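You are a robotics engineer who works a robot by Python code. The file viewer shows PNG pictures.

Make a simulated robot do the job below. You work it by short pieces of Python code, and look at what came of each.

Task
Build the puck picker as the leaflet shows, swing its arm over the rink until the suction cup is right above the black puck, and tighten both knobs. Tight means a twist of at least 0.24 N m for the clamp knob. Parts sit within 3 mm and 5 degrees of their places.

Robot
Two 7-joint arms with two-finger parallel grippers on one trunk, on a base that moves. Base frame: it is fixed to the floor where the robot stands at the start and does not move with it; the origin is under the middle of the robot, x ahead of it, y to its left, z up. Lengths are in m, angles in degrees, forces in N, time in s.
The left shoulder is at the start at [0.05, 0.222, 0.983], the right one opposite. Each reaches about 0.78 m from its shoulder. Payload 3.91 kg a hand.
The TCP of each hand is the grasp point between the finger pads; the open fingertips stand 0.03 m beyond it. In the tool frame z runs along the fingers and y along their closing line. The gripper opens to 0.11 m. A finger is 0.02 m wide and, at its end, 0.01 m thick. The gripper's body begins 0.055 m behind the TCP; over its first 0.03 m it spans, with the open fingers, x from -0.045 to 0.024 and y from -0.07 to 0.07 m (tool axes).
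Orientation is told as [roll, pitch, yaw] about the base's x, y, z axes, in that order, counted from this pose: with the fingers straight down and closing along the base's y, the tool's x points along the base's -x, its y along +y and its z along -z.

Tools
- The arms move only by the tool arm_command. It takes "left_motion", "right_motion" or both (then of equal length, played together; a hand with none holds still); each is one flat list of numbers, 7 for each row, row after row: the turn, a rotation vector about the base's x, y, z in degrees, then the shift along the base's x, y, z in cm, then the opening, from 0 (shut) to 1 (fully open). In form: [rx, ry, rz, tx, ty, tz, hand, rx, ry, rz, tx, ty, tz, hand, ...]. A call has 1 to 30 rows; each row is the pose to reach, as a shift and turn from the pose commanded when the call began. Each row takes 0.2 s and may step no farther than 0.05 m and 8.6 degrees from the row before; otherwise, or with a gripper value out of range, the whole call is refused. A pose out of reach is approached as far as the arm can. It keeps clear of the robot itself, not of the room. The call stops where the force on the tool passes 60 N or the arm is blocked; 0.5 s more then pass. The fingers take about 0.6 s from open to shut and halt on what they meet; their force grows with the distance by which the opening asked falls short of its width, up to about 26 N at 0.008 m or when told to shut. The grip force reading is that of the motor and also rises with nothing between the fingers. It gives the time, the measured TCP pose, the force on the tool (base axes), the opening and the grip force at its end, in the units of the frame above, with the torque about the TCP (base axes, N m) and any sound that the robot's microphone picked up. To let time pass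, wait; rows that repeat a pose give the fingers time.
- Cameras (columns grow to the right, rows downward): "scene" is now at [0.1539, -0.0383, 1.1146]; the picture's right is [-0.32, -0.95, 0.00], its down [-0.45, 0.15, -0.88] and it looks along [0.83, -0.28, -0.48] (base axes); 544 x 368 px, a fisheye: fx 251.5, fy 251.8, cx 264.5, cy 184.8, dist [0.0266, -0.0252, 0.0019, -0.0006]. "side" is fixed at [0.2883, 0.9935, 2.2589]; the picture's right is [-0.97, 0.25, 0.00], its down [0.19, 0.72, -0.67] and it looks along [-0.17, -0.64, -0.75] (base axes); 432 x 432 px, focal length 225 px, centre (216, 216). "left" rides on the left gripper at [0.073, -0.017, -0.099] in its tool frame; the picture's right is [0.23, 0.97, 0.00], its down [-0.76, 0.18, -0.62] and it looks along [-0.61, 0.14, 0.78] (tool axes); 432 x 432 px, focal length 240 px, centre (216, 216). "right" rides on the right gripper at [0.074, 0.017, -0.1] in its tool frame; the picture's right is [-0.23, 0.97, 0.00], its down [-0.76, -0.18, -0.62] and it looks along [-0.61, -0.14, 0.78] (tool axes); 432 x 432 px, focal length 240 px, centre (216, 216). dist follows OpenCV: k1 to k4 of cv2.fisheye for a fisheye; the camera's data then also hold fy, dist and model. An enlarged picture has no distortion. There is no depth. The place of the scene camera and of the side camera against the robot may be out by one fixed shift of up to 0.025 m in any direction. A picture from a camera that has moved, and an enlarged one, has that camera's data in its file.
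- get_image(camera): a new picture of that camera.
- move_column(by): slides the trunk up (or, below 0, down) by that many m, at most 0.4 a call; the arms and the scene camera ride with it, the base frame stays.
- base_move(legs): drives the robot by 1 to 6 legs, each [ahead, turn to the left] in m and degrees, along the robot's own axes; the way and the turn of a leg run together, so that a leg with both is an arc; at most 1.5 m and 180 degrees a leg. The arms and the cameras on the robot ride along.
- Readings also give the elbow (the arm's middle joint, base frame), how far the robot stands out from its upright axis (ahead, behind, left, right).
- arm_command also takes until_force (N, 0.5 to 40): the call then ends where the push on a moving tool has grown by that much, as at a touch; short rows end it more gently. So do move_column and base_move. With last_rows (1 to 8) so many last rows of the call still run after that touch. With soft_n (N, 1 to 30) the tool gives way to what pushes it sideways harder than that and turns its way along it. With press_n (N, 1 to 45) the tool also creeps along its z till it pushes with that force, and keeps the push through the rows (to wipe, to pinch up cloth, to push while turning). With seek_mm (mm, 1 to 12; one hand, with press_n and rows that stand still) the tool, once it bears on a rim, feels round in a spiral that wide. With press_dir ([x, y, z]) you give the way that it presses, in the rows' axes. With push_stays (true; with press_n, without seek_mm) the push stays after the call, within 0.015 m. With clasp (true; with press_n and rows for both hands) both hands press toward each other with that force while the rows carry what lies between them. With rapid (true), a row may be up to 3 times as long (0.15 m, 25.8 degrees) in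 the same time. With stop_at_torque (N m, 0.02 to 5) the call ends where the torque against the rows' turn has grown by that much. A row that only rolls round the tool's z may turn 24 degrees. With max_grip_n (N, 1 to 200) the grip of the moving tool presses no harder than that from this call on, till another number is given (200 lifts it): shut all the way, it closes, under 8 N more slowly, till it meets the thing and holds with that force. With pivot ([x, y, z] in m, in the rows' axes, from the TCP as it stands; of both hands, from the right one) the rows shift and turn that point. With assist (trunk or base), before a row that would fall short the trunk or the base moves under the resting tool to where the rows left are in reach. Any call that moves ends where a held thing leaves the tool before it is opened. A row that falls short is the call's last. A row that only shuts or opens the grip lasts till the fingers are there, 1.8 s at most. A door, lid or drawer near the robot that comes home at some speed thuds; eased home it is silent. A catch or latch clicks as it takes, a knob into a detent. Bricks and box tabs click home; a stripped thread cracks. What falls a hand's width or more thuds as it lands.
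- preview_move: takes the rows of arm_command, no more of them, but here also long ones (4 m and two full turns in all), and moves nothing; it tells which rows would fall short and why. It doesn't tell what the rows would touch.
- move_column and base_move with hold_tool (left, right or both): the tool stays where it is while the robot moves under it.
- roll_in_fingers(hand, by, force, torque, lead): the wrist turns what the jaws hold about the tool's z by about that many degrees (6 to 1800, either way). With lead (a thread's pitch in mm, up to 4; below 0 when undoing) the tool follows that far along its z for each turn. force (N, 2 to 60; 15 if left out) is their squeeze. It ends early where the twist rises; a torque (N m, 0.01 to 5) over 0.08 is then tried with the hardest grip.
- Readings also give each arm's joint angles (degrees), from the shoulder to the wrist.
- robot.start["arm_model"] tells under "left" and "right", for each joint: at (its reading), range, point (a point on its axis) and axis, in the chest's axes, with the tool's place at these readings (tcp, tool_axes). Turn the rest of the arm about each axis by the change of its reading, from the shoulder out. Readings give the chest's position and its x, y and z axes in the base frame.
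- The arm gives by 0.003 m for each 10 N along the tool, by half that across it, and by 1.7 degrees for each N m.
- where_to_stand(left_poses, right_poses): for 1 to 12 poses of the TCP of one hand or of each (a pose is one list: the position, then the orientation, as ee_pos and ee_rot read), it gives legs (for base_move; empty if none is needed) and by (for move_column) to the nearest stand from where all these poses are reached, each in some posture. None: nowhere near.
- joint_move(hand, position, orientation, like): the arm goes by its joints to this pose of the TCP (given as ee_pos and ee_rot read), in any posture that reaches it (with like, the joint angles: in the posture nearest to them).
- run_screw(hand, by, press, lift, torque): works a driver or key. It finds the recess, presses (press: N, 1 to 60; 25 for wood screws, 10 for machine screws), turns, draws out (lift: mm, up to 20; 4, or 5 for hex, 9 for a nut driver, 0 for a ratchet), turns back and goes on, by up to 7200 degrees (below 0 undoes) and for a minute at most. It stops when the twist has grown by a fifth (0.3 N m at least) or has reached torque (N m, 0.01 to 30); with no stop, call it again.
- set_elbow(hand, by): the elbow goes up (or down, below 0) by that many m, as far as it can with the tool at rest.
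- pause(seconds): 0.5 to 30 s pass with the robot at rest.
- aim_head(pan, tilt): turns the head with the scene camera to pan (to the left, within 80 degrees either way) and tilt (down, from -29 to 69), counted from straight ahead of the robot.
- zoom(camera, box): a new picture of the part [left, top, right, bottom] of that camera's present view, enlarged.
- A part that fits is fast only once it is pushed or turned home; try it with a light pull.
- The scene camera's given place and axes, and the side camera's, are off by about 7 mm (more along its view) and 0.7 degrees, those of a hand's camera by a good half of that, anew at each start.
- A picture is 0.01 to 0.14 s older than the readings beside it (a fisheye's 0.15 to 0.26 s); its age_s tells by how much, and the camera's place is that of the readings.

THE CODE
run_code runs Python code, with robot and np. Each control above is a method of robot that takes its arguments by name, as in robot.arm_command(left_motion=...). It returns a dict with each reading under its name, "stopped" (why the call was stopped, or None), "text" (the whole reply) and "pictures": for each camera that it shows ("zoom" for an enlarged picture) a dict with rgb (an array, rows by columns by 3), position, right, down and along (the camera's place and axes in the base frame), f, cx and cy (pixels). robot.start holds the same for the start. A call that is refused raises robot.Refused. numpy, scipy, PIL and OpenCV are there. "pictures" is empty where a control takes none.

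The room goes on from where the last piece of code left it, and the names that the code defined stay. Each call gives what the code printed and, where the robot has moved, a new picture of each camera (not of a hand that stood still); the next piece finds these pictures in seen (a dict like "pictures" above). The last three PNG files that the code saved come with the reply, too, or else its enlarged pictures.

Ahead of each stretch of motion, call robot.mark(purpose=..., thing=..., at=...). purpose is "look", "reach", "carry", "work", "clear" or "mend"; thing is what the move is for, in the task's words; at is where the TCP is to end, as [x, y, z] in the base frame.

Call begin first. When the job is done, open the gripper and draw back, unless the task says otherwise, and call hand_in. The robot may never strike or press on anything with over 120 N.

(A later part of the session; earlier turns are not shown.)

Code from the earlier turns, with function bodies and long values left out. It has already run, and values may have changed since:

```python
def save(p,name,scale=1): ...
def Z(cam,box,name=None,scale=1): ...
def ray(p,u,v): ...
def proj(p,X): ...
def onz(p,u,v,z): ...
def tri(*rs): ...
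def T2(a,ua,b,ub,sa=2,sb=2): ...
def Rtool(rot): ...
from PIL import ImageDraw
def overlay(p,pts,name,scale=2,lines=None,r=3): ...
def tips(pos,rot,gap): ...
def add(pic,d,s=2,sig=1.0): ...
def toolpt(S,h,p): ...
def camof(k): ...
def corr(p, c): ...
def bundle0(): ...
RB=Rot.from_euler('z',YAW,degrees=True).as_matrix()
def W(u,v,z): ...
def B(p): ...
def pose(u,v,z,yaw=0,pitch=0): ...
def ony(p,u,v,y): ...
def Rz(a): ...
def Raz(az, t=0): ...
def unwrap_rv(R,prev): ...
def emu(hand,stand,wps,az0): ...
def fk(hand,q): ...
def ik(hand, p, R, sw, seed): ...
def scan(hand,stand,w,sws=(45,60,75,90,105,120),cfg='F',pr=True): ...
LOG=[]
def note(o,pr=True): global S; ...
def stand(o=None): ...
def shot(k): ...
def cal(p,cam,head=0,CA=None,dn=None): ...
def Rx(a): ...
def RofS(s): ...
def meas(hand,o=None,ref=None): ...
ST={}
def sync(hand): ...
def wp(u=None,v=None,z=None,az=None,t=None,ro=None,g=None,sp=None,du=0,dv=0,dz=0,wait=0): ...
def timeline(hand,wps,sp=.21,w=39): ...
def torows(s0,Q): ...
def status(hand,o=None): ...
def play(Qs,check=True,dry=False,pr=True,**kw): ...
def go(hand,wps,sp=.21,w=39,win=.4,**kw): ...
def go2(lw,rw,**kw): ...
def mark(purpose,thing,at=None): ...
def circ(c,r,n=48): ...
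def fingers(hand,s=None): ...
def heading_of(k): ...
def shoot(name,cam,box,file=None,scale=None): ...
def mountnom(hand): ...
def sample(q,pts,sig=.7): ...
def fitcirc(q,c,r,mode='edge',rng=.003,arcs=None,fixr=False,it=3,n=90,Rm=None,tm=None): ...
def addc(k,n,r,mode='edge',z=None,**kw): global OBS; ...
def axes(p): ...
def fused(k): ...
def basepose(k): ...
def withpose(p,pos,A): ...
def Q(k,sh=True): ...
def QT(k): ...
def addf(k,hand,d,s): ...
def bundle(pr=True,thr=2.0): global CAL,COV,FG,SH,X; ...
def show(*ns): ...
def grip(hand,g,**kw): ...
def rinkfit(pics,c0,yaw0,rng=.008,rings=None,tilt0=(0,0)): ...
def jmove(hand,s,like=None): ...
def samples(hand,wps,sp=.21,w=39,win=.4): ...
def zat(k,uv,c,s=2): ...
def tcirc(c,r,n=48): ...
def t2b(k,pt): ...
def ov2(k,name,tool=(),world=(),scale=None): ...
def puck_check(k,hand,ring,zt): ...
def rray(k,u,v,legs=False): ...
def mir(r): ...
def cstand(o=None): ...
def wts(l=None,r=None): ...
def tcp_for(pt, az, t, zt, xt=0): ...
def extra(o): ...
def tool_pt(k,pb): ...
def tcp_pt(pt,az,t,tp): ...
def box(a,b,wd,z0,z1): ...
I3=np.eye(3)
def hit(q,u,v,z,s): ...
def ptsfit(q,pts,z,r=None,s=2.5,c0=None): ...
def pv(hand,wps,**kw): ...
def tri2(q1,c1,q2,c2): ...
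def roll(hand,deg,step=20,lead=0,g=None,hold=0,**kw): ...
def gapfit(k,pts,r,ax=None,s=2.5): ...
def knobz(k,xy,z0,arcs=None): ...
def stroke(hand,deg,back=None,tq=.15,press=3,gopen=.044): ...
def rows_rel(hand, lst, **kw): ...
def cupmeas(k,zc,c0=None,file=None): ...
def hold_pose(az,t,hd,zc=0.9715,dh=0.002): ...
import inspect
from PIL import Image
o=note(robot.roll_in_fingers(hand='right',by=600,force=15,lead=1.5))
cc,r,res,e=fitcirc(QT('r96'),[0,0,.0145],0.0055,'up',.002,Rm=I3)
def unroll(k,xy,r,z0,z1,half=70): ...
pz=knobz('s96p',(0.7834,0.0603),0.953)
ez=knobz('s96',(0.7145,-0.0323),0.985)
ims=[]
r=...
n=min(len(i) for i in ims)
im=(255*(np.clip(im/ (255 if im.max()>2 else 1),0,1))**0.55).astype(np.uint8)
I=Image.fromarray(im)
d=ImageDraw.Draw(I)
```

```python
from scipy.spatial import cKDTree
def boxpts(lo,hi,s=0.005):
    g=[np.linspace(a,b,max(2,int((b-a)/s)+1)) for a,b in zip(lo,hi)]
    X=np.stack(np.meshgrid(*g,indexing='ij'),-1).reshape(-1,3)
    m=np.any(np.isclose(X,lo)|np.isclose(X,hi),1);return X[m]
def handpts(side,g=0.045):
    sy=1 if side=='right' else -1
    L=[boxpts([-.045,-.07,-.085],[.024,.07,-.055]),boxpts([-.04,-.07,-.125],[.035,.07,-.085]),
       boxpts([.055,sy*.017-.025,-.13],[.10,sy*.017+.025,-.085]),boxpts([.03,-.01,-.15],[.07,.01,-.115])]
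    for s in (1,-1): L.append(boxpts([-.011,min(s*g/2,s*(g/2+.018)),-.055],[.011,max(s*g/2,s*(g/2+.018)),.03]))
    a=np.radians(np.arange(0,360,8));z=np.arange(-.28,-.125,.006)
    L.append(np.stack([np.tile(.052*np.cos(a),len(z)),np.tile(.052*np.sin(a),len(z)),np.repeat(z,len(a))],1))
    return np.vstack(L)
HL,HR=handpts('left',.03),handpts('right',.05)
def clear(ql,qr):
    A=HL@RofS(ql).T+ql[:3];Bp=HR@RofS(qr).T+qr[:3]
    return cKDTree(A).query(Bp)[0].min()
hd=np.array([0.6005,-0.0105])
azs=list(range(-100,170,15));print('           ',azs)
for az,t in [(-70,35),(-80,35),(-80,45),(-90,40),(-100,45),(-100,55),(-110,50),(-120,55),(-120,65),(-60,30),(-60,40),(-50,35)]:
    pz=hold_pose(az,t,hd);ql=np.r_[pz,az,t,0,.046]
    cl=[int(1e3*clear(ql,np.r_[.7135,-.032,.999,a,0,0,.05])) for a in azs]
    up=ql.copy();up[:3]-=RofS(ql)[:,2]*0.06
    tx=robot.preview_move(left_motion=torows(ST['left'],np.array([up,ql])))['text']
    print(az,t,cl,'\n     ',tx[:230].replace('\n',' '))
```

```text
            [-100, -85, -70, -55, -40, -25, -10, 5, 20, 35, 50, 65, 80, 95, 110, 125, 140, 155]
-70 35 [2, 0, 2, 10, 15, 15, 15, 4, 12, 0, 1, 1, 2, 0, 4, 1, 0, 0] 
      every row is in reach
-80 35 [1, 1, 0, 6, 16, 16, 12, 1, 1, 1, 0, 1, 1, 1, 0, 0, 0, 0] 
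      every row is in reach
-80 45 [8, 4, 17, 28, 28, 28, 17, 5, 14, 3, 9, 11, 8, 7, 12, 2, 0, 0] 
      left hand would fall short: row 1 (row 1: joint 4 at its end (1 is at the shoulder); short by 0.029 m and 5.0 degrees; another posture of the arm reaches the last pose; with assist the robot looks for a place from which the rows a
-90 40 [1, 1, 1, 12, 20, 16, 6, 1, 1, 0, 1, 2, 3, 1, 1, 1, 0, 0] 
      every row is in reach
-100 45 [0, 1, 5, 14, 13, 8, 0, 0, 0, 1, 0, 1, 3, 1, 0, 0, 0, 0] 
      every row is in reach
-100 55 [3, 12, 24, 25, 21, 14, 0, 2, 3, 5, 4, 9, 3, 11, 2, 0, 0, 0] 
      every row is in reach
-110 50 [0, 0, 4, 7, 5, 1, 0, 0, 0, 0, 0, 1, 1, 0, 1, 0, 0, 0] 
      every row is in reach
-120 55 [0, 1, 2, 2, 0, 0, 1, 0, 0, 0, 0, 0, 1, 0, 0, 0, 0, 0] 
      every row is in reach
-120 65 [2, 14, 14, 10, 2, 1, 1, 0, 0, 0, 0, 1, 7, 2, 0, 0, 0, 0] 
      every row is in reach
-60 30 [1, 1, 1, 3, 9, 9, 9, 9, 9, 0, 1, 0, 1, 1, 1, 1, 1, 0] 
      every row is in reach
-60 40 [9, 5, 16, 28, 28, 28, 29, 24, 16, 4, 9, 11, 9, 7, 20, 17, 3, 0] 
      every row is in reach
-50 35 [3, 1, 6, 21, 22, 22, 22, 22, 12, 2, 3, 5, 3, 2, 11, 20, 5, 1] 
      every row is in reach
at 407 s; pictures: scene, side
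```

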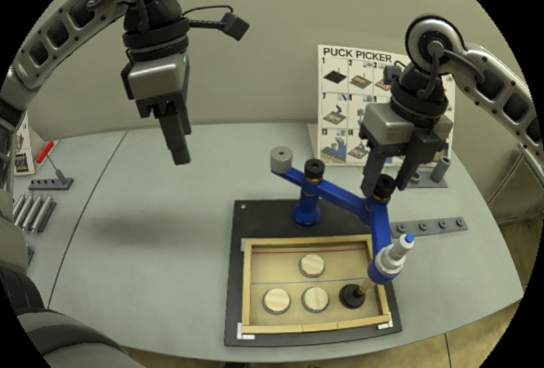

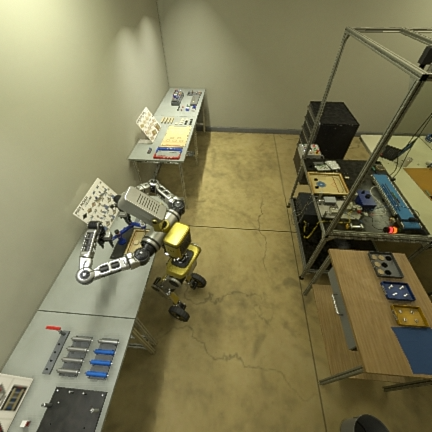

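```python
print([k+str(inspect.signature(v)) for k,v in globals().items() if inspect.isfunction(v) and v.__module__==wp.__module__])
am=robot.start['arm_model']['left'];print(am)
print([l for l in LOG if l.get('stopped') and 'twist' in str(l.get('stopped'))][-1]['text'][-500:])
```

```text
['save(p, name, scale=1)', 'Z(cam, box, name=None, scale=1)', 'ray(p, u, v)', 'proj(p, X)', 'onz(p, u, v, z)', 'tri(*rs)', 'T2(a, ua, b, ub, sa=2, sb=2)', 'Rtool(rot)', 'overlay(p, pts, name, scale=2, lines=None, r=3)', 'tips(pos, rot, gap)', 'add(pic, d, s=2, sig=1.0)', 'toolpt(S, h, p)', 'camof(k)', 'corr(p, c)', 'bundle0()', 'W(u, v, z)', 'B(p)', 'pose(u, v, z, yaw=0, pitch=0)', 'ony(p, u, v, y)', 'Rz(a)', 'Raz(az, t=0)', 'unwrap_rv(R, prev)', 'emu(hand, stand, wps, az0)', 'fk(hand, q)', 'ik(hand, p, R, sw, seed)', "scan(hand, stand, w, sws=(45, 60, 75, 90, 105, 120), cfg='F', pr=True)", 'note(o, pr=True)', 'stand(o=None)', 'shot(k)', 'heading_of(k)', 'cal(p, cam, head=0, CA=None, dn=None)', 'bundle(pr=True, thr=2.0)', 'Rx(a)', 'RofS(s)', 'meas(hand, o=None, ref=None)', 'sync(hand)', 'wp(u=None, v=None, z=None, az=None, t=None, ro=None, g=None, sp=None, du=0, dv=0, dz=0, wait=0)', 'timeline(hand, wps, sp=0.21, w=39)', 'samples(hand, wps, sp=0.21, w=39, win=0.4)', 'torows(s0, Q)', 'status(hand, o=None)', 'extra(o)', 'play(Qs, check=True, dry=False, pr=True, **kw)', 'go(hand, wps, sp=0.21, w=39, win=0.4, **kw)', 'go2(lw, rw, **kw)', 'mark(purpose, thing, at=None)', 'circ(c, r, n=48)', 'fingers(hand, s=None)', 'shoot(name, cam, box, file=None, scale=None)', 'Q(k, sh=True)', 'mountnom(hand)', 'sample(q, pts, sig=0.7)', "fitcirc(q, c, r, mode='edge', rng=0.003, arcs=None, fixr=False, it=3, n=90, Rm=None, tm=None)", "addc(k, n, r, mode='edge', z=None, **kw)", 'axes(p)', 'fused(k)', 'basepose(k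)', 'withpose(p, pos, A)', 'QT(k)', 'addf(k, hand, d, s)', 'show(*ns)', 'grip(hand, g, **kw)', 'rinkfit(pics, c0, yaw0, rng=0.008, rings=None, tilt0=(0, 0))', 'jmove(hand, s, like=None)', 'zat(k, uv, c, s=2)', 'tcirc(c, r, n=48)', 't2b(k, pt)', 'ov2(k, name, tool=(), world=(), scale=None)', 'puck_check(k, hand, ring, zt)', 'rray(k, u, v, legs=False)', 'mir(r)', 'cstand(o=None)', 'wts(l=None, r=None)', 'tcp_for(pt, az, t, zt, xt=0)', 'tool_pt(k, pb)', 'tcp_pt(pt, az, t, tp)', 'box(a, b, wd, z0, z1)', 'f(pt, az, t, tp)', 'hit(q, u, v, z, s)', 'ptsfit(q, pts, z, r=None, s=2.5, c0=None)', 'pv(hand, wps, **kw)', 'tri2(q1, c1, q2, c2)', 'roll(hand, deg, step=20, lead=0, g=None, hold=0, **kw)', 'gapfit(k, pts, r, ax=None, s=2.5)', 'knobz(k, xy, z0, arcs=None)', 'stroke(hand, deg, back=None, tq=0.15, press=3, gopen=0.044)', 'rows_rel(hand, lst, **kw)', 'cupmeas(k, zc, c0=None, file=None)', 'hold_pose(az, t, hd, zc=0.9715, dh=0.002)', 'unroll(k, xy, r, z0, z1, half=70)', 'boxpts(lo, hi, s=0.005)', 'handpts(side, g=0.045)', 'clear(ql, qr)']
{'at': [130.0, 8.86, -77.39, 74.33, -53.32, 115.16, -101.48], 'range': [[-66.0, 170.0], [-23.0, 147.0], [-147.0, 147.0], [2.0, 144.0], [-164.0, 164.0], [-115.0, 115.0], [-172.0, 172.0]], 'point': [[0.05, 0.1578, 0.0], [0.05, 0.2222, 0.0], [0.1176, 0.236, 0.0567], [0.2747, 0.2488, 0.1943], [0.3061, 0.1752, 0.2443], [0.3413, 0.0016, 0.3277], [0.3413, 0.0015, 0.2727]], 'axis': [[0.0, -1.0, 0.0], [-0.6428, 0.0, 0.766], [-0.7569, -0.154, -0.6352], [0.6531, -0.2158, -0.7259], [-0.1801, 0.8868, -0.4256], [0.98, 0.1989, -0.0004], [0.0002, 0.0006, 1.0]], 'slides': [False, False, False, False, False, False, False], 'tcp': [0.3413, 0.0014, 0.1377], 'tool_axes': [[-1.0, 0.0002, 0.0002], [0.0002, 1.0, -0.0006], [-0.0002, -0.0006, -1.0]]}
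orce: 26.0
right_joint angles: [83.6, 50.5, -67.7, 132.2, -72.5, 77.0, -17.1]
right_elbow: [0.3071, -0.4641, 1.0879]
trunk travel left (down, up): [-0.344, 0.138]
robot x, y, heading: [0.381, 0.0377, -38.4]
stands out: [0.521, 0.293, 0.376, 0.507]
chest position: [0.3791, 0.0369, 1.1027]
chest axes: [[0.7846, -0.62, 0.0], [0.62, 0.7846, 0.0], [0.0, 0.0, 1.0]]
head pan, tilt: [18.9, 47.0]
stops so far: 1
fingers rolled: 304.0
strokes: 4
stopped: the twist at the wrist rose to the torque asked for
at 407 s; pictures: none, as the robot has not moved
```

```python
cam=B(Q('s96')['position']);st=cstand();print(st)
def segd(p,a,b):
    s=np.clip((p-a)@(b-a)/((b-a)@(b-a)),0,1);return np.linalg.norm(a+s*(b-a)-p)
azs=list(range(-90,21,10));print(azs)
for az,t in [(-75,42),(-80,42),(-80,45),(-85,45),(-85,48),(-90,48),(-90,52),(-95,52)]:
    pz=hold_pose(az,t,hd);ql=np.r_[pz,az,t,0,.046]
    cl=[int(1e3*clear(ql,np.r_[.7135,-.032,.999,a,0,0,.05])) for a in azs]
    w=pz-RofS(ql)[:,2]*.19
    out=scan('left',st,[*pz,az,t],sws=(75,90),pr=False)
    print(az,t,cl,'wrist',w.round(3),'cam d',round(np.linalg.norm(w-cam),3))
    for sw,q,eb in out: print('      ',sw,q.round(0),eb.round(2),'forearm-cam',round(segd(cam,w,eb),3))
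# where the quill head is now
shoot('s97','scene',[378,222,424,268],file='a.png')
```

```text
(np.float64(0.3469767372064774), np.float64(0.1576537783801806), np.float64(-19.316198765301905), np.float64(0.12390000000000001))
[-90, -80, -70, -60, -50, -40, -30, -20, -10, 0, 10, 20]
-75 42 [3, 5, 13, 22, 25, 25, 25, 25, 20, 9, 10, 15] wrist [0.564 0.127 1.14 ] cam d 0.122
       75 [  79.   17.  -74.  138. -124.   86.   60.] [0.76 0.32 1.06] forearm-cam 0.122
       90 [  93.   20.  -84.  138. -121.   74.   68.] [0.76 0.33 1.13] forearm-cam 0.122
-80 42 [2, 2, 10, 18, 23, 23, 23, 24, 16, 5, 5, 10] wrist [0.576 0.129 1.14 ] cam d 0.13
       75 [  79.   20.  -73.  138. -122.   82.   54.] [0.76 0.33 1.06] forearm-cam 0.13
       90 [  93.   22.  -84.  138. -119.   69.   61.] [0.77 0.35 1.13] forearm-cam 0.13
-80 45 [4, 8, 17, 26, 28, 28, 28, 26, 17, 5, 9, 14] wrist [0.574 0.138 1.133] cam d 0.134
       75 [  78.   21.  -74.  140. -125.   80.   54.] [0.76 0.34 1.05] forearm-cam 0.134
       90 [  93.   24.  -85.  140. -123.   68.   63.] [0.77 0.35 1.12] forearm-cam 0.134
-85 45 [2, 5, 14, 23, 25, 26, 26, 21, 12, 1, 2, 7] wrist [0.587 0.139 1.133] cam d 0.143
       75 [  78.   24.  -73.  139. -122.   75.   48.] [0.76 0.36 1.05] forearm-cam 0.143
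       90 [  93.   26.  -86.  139. -120.   63.   55.] [0.77 0.37 1.12] forearm-cam 0.143
-85 48 [3, 11, 21, 30, 30, 30, 30, 23, 13, 2, 7, 11] wrist [0.587 0.148 1.125] cam d 0.148
       75 [  76.   25.  -74.  140. -125.   72.   48.] [0.76 0.37 1.05] forearm-cam 0.148
       90 [  92.   28.  -87.  140. -124.   61.   57.] [0.76 0.37 1.12] forearm-cam 0.148
-90 48 [2, 8, 18, 26, 27, 27, 24, 17, 8, 2, 2, 5] wrist [0.6   0.148 1.125] cam d 0.158
       75 [  76.   28.  -74.  139. -121.   68.   41.] [0.76 0.38 1.05] forearm-cam 0.158
       90 [  92.   30.  -87.  139. -120.   55.   49.] [0.76 0.39 1.12] forearm-cam 0.158
-90 52 [7, 18, 27, 32, 32, 32, 27, 19, 10, 4, 7, 9] wrist [0.6   0.159 1.113] cam d 0.167
       75 [  75.   30.  -75.  141. -126.   64.   41.] [0.76 0.39 1.04] forearm-cam 0.167
       90 [  91.   32.  -89.  141. -126.   52.   51.] [0.76 0.4  1.11] forearm-cam 0.167
-95 52 [4, 14, 23, 29, 28, 26, 20, 14, 5, 2, 4, 5] wrist [0.615 0.158 1.113] cam d 0.177
       75 [  74.   32.  -74.  139. -120.   59.   33.] [0.75 0.4  1.04] forearm-cam 0.177
       90 [  91.   34.  -89.  139. -120.   47.   42.] [0.76 0.41 1.11] forearm-cam 0.177
at 407 s; pictures: a.png
```

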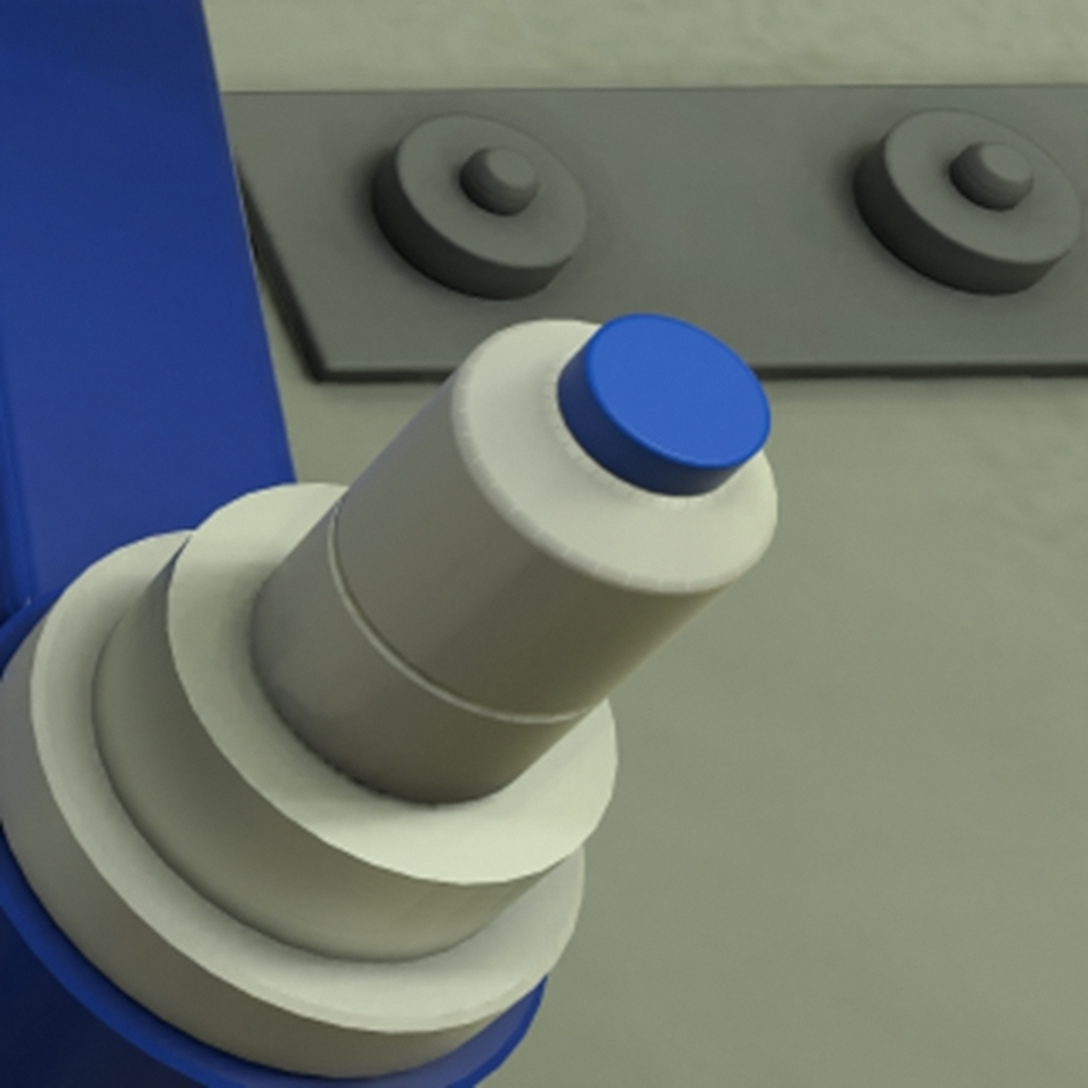

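```python
def headmeas(k,z=0.981,file=None):
    q=Q(k);c0=hit(q,392,685,z,2)
    c,r,res,e=fitcirc(q,c0,0.014,'edge',.002,arcs=[(20,260)],fixr=True,it=4)
    t0=hit(q,680,390,1.021,2)
    c2,r2,res2,e2=fitcirc(q,t0,0.005,'edge',.0012,it=3)
    print('head',c.round(4),round(res,3),'cap',c2.round(4),round(r2,4),round(res2,3))
    if file: ov2(k,file,world=[circ(c,.014),circ(c2,r2)])
    return c,c2
headmeas('s97')
mark('work','elbow knob',(0.7135,-0.032,0.999))
grip('right',0,max_grip_n=200)
o=roll('right',52,step=13,lead=0.0015,stop_at_torque=0.1)
shoot('s98','scene',[330,272,376,318]);p,c=cupmeas('s98',0.829)
shoot('s98h','scene',[378,222,424,268]);hc,tc=headmeas('s98h',file='a.png')
```

```text
head [ 0.6009 -0.0093  0.981 ] 0.07 cap [ 0.6    -0.0093  1.021 ] 0.005 0.033
right t 408.2 at [ 0.7143 -0.0305  0.9992] [ 9.2 -0.8  0.2] err [-0.   0.1  0. ] gap 0.0326 gripF 26.0 F [-0.4  0.9  0.1] M [ 0.02 -0.02 -0.01] 
   q [94.8, 24.4, -79.9, 100.1, -82.8, 101.6, 48.4] elbow [ 0.546 -0.258  1.13 ] chest z 1.1069
right t 409.4 at [ 0.7144 -0.0303  0.9992] [-42.7  -1.    0. ] err [0. 0. 0.] gap 0.0326 gripF 26.2 F [-0.9 -0.3  0.2] M [ 0.21 -0.24  0.05] 
   q [98.2, 25.2, -84.6, 100.4, -80.1, 97.2, 99.5] elbow [ 0.544 -0.262  1.152] chest z 1.1082
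puck [ 0.6043 -0.0047  0.8264] 0.0193 0.013
cup [ 0.6029 -0.0091  0.829 ] 0.218 offset mm [-1.4 -4.3]
head [ 0.6017 -0.0093  0.981 ] 0.037 cap [ 0.6012 -0.0094  1.021 ] 0.005 0.022
at 409 s; pictures: scene, right, side, a.png
```

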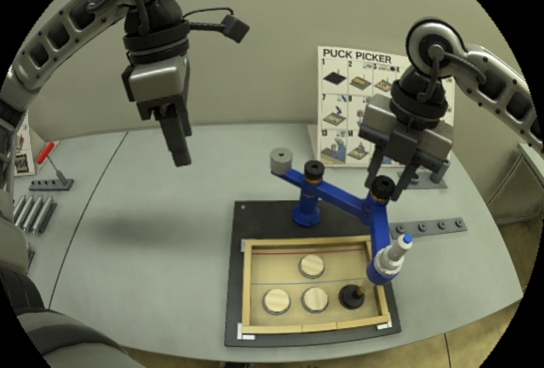

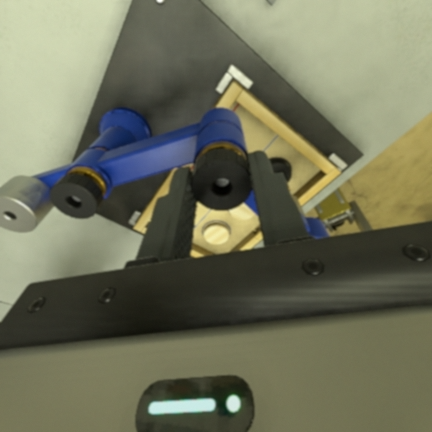

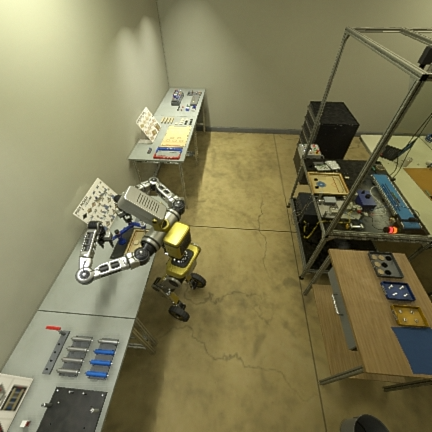

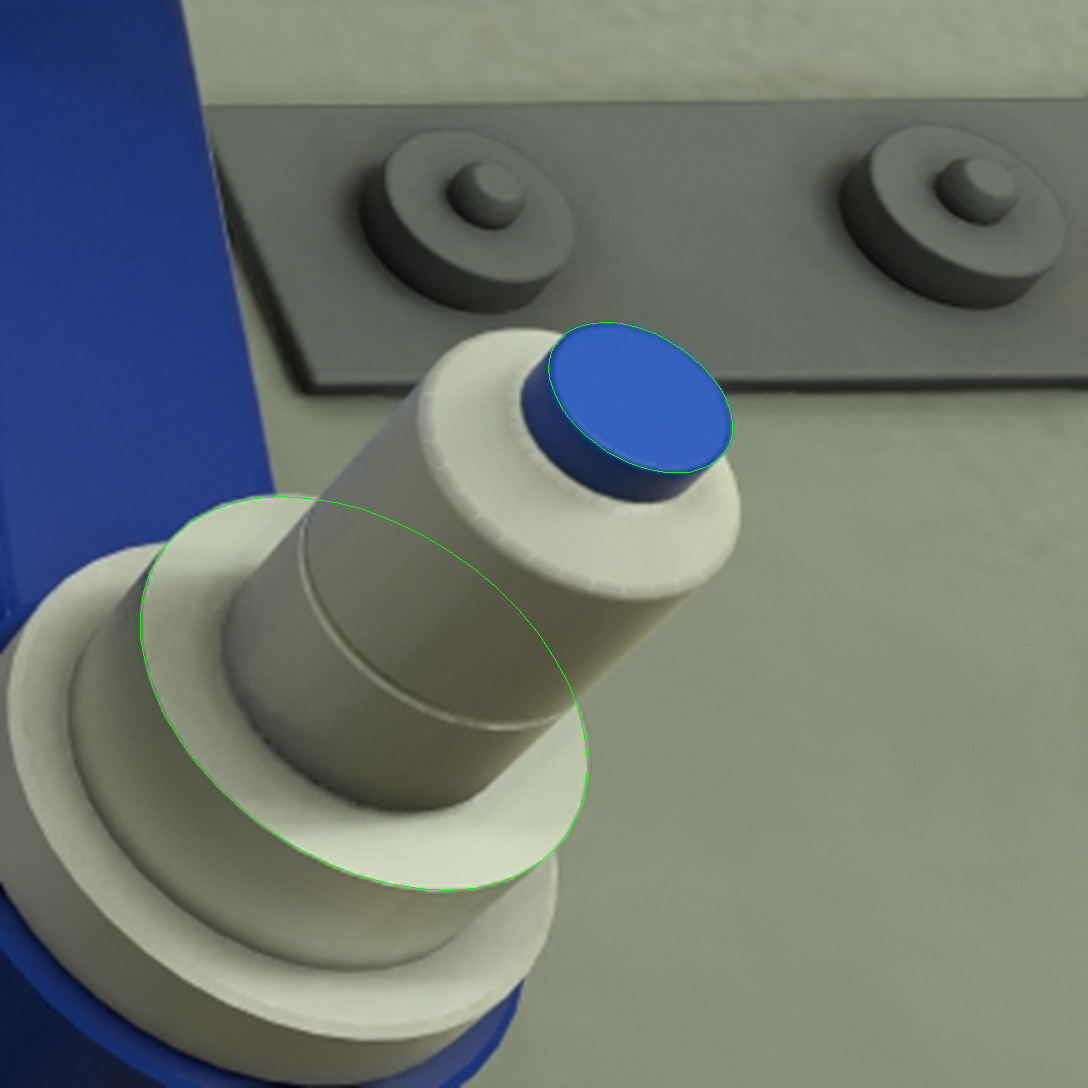

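```python
shoot('s99','scene',[355,160,415,230],file='a.png')
ez=knobz('s99',(0.7145,-0.0323),0.985);print(ez)
cc,r,res,e=fitcirc(Q('s99'),[.7145,-.0323,.985],0.006,'up',.002);print(cc,r,res)
cc,r,res,e=fitcirc(Q('s96'),[.7145,-.0323,.9852],0.006,'up',.002);print(cc,r,res)
ims=[]
for k,pp in (('s96p',pz_:=np.array([0.7833,0.0598,0.9534])),('s90',np.array([0.7144,-0.0324,0.9876-0.0026])),('s96',np.array([0.7145,-0.0323,0.985])),('s99',np.array([0.7145,-0.0323,0.985]))):
    im,z=unroll(k,pp[:2],0.016,pp[2]-0.04,pp[2]+0.005);ims.append(im)
n=min(len(i) for i in ims)
im=np.hstack([i[:n] for i in ims]);im=(255*(np.clip(im/ (255 if im.max()>2 else 1),0,1))**0.55).astype(np.uint8)
I=Image.fromarray(im);d=ImageDraw.Draw(I)
for mm in range(0,41,5):
    y=(5+mm)*20
    for x in range(0,1040,260): d.line([(x,y),(x+25,y)],fill=(255,0,0))
    d.text((28,y-5),str(-mm),fill=(255,255,0))
I.save('b.png')
o=robot.get_image(camera='right');print(o['text'][:600])
```

```text
(array([ 0.7145, -0.0323,  0.9852]), 0.109)
[ 0.714  -0.0319  0.985 ] 0.005349998790982109 0.035452640101466676
[ 0.7138 -0.0319  0.9852] 0.00532658515121036 0.03916351799133043
taken
at 409 s; pictures: a.png, b.png
```

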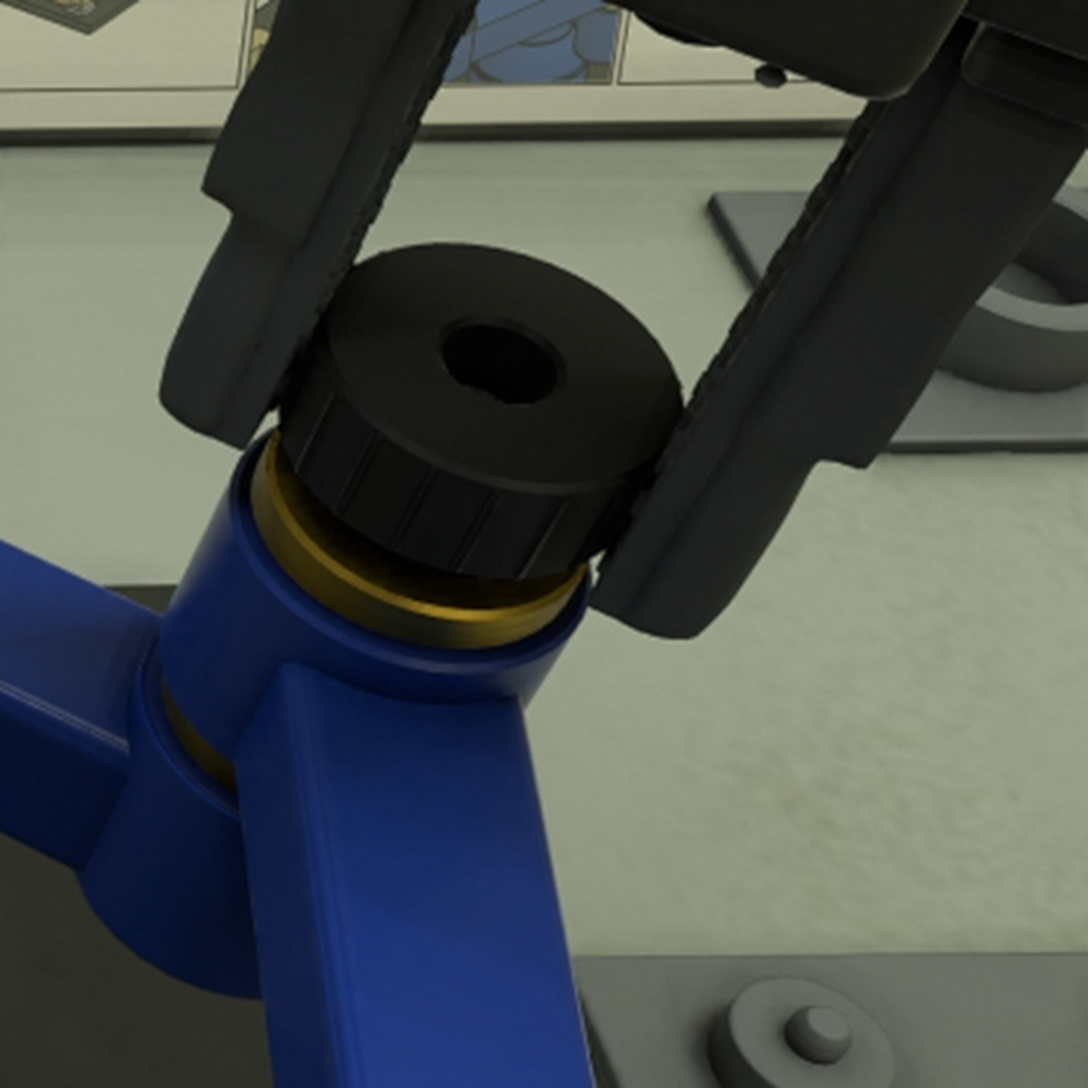

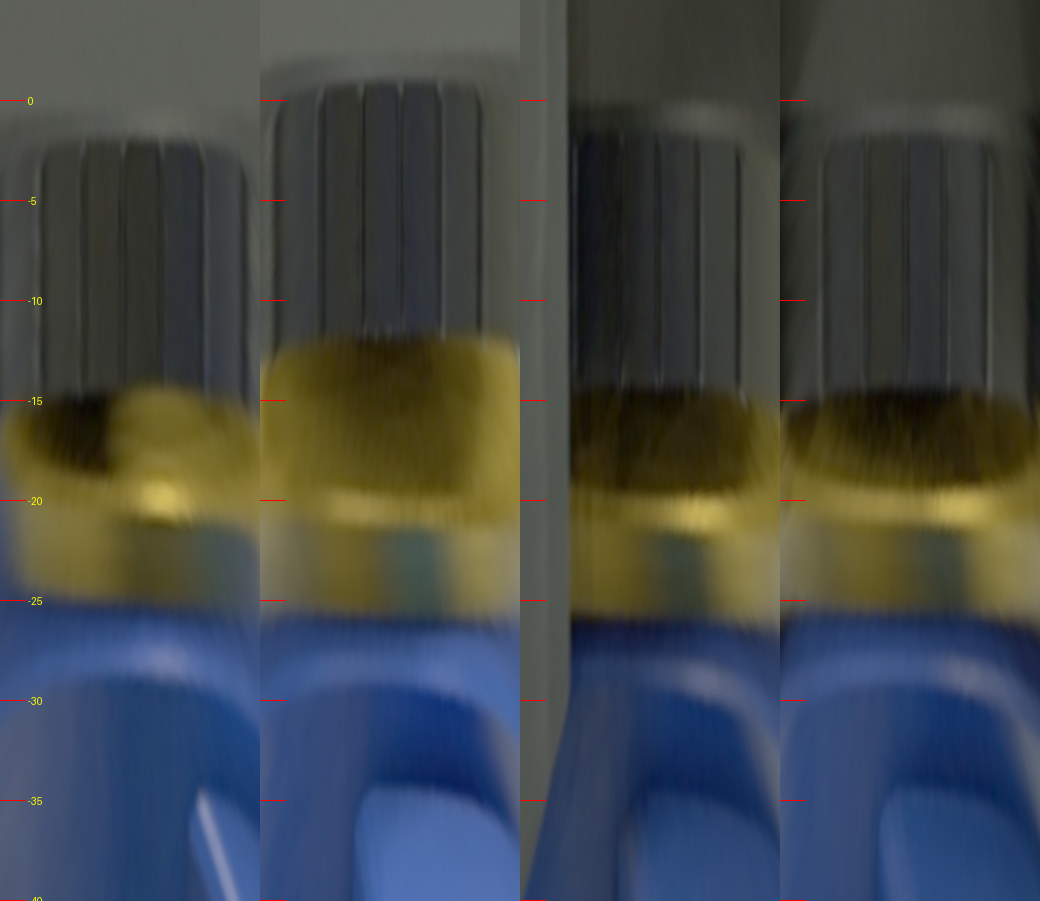

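```python
hd=np.array([0.6017,-0.0093])
pz=hold_pose(-85,47,hd);print(pz)
wpsL=[wp(0.625,0.115,1.05,az=-85,t=18),wp(0.600,0.045,1.025,t=38),wp(pz[0],pz[1],pz[2],t=47,sp=.08)]
Qs=samples('left',wpsL)
for q in Qs:
    w=q[:3]-RofS(q)[:,2]*.19
    print(q.round(4),'hand-hand',round(clear(q,ST['right']),3),'wrist-cam',round(np.linalg.norm(w-cam),3))
play({'left':Qs},dry=True)
```

```text
[0.6002 0.0077 0.9979]
[  0.7327   0.2414   1.0594 -79.3813   1.144    0.       0.051 ] hand-hand 0.099 wrist-cam 0.269
[  0.7137   0.2191   1.0577 -80.3728   4.1183   0.       0.051 ] hand-hand 0.083 wrist-cam 0.245
[  0.6874   0.1882   1.0554 -81.7455   8.2366   0.       0.051 ] hand-hand 0.067 wrist-cam 0.212
[  0.6611   0.1573   1.0531 -83.1183  12.3549   0.       0.051 ] hand-hand 0.054 wrist-cam 0.181
[  0.6369   0.127    1.0499 -84.3175  16.9067   0.       0.051 ] hand-hand 0.046 wrist-cam 0.152
[  0.62     0.0986   1.0437 -84.925   22.9364   0.       0.051 ] hand-hand 0.039 wrist-cam 0.133
[  0.6096   0.072    1.0346 -85.      30.2964   0.       0.051 ] hand-hand 0.037 wrist-cam 0.124
[  0.6027   0.0493   1.0253 -85.      36.628    0.       0.051 ] hand-hand 0.037 wrist-cam 0.123
[  0.6001   0.0328   1.0161 -85.      40.9479   0.       0.051 ] hand-hand 0.036 wrist-cam 0.128
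[  0.6001   0.0202   1.007  -85.      43.9791   0.       0.051 ] hand-hand 0.033 wrist-cam 0.137
[  0.6002   0.0112   1.0004 -85.      46.1609   0.       0.051 ] hand-hand 0.031 wrist-cam 0.144
[  0.6002   0.0077   0.9979 -85.      47.       0.       0.051 ] hand-hand 0.031 wrist-cam 0.147
12 rows every row is in reach
at 409 s; pictures: scene, side
```

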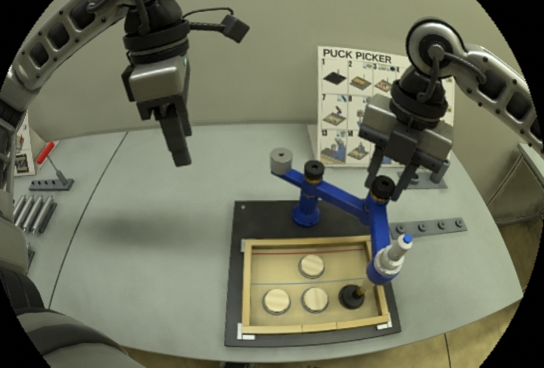

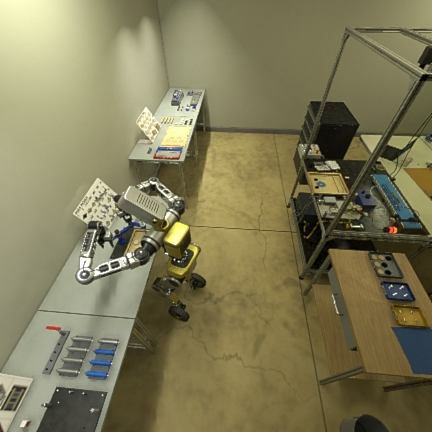

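```python
mark('reach','quill',pz)
o=play({'left':Qs});status('right')
shoot('l100','left',[0,0,432,432],file='a.png')
shoot('l100z','left',[160,130,280,250],file='b.png')
shoot('s100','scene',[330,272,376,318],file='c.png')
```

```text
left t 412.0 at [0.6002 0.0078 0.9991] [-85.   46.7   0.2] err [-0.1  0.1  1.2] gap 0.051 gripF 0.1 F [-0.6 -0.2 -0.8] M [-0.02  0.03  0.02] 
   q [92.1, 27.3, -86.1, 139.6, -122.4, 61.6, 56.0] elbow [0.764 0.371 1.119] chest z 1.108
right t 412.0 at [ 0.7146 -0.0302  0.9993] [-42.4  -0.9  -0.2] err [0.2 0.1 0.1] gap 0.0326 gripF 26.6 F [ 0.4 -0.7  0. ] M [ 0.18 -0.24  0.  ] 
   q [98.3, 25.1, -84.7, 100.2, -80.0, 97.4, 99.4] elbow [ 0.544 -0.262  1.152] chest z 1.108
at 412 s; pictures: scene, left, side, a.png, b.png, c.png
```

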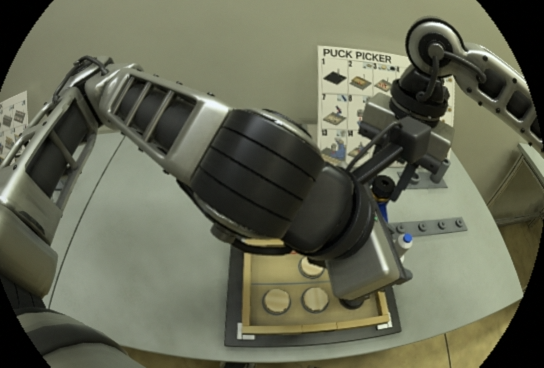

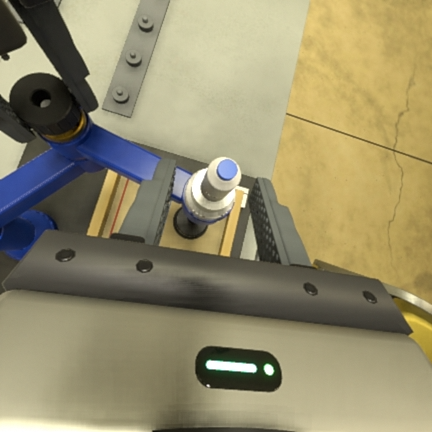

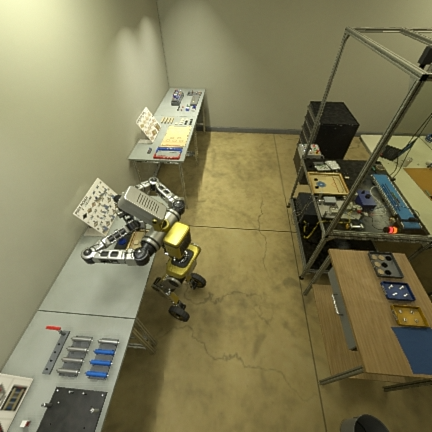

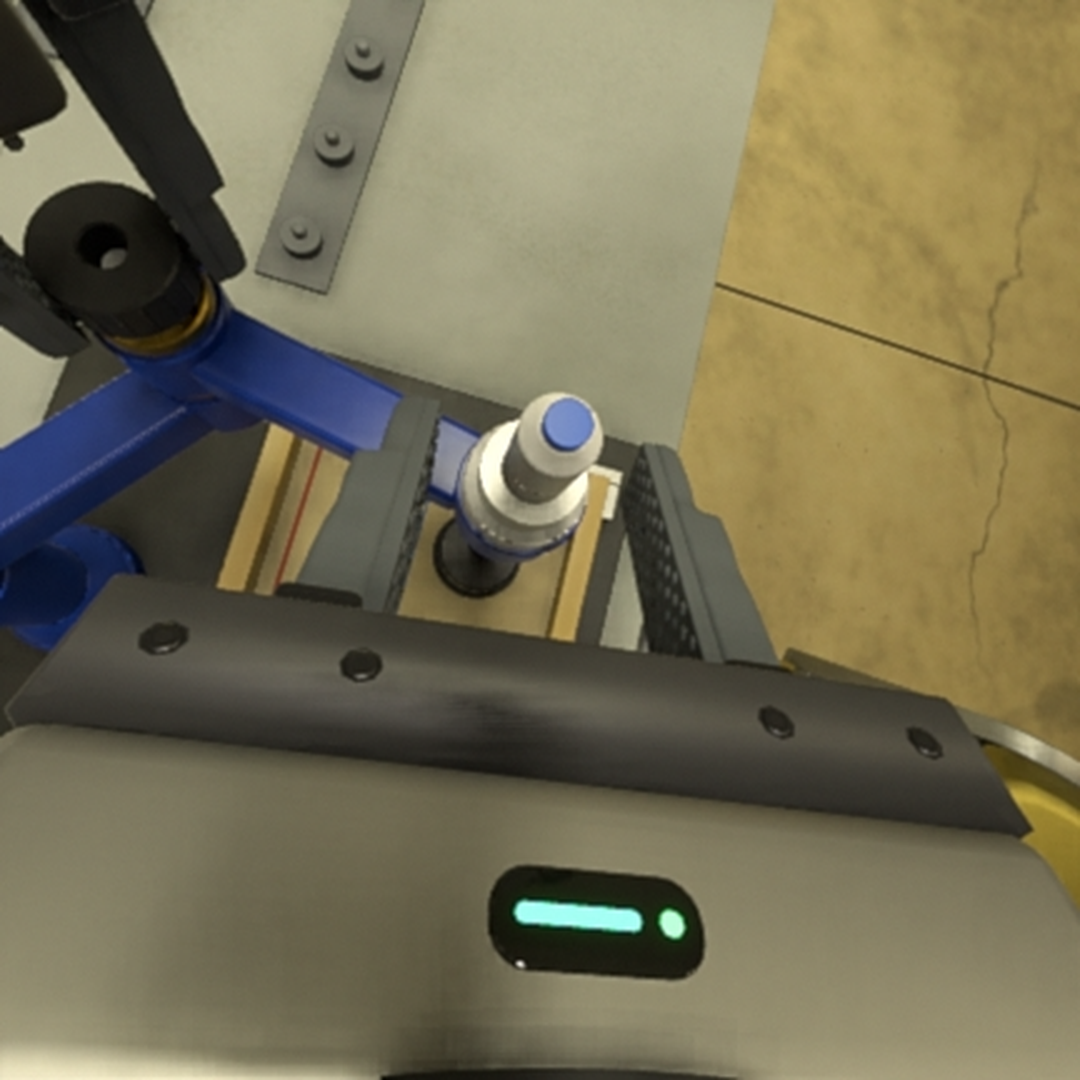

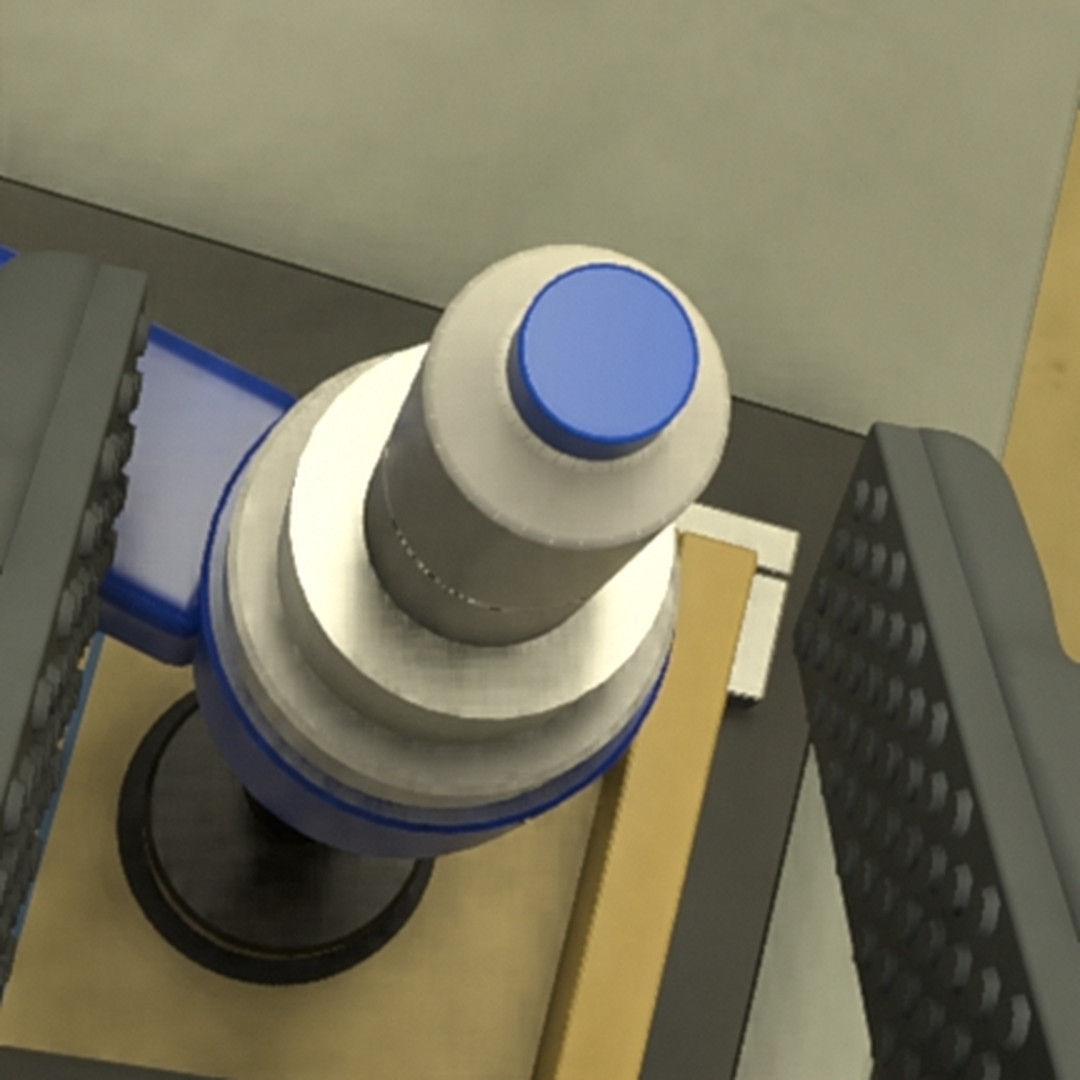

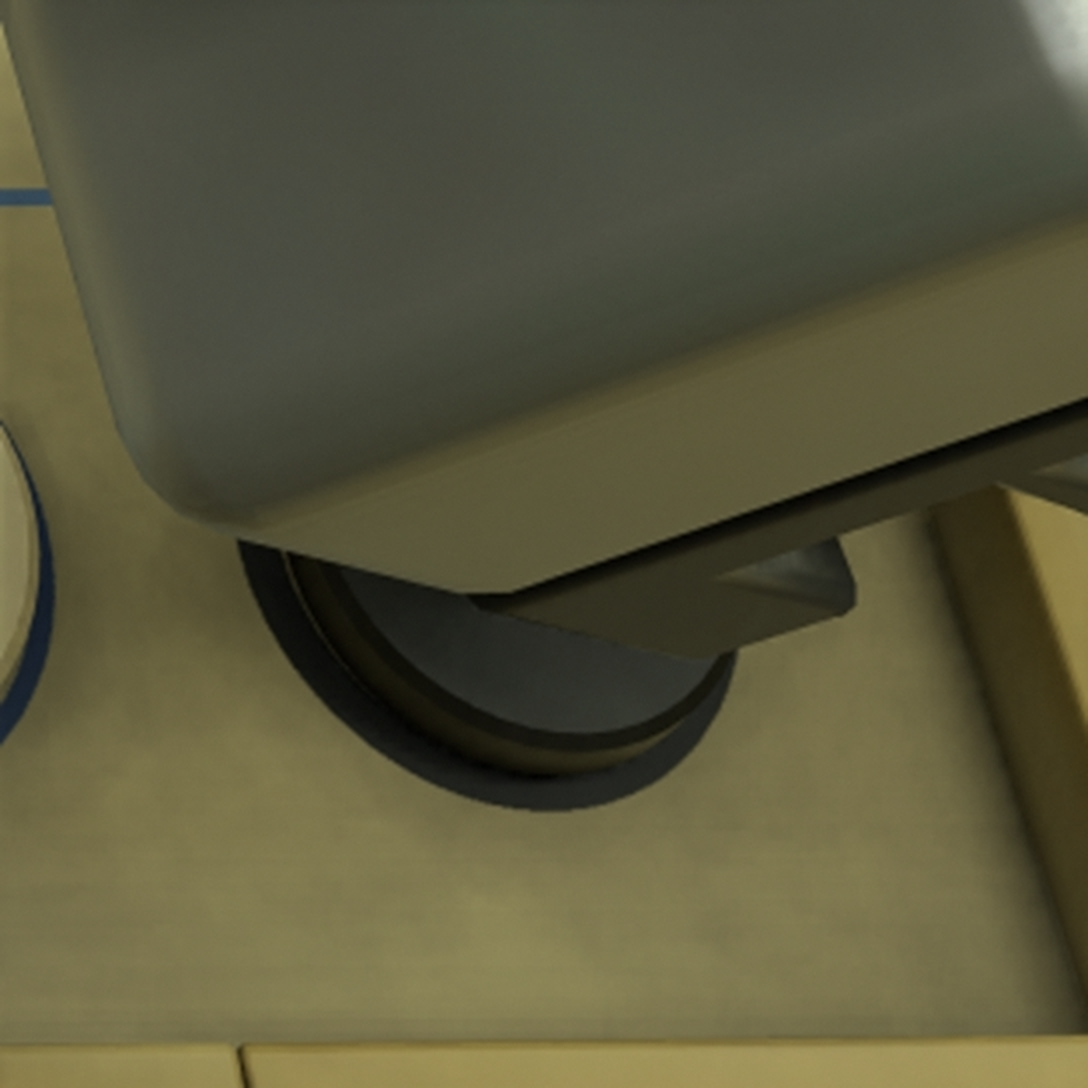

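```python
q=Q('l100z')
c0=hit(q,483,530,0.981,2.5);print(c0)
c,r,res,e=fitcirc(q,c0,0.014,'edge',.0015,arcs=[(-20,200)],it=4);print('head',c,r,res,'tool',tool_pt('l100z',c))
c1=hit(q,607,355,1.021,2.5)
c2,r2,res2,e2=fitcirc(q,c1,0.005,'edge',.001,it=3);print('cap',c2,r2,res2,'tool',tool_pt('l100z',c2))
ov2('l100z','a.png',world=[circ(c,r),circ(c2,r2)])
def capmeas(k,c0=(0.6012,-0.0094),file=None):
    c,r,res,e=fitcirc(Q(k),[c0[0],c0[1],1.021],0.005,'edge',.0015,arcs=[(-130,50)],fixr=True,it=4)
    c,r,res,e=fitcirc(Q(k),c,0.005,'edge',.0006,it=3)
    print('cap (scene)',c.round(4),round(r,4),round(res,3))
    if file: ov2(k,file,world=[circ(c,r)])
    return c
shoot('s100h','scene',[378,222,424,268]);cap0=capmeas('s100h',file='b.png')
```

```text
[ 0.6022 -0.0079  0.981 ]
head [ 0.6021 -0.0082  0.981 ] 0.014012854327901201 0.023093415686042083 tool [-0.0019 -0.      0.0236]
cap [ 0.6016 -0.0079  1.021 ] 0.005043872529387003 0.058651634279610884 tool [ 0.027   0.0004 -0.004 ]
cap (scene) [ 0.6018 -0.0092  1.021 ] 0.005 0.028
at 412 s; pictures: a.png, b.png
```

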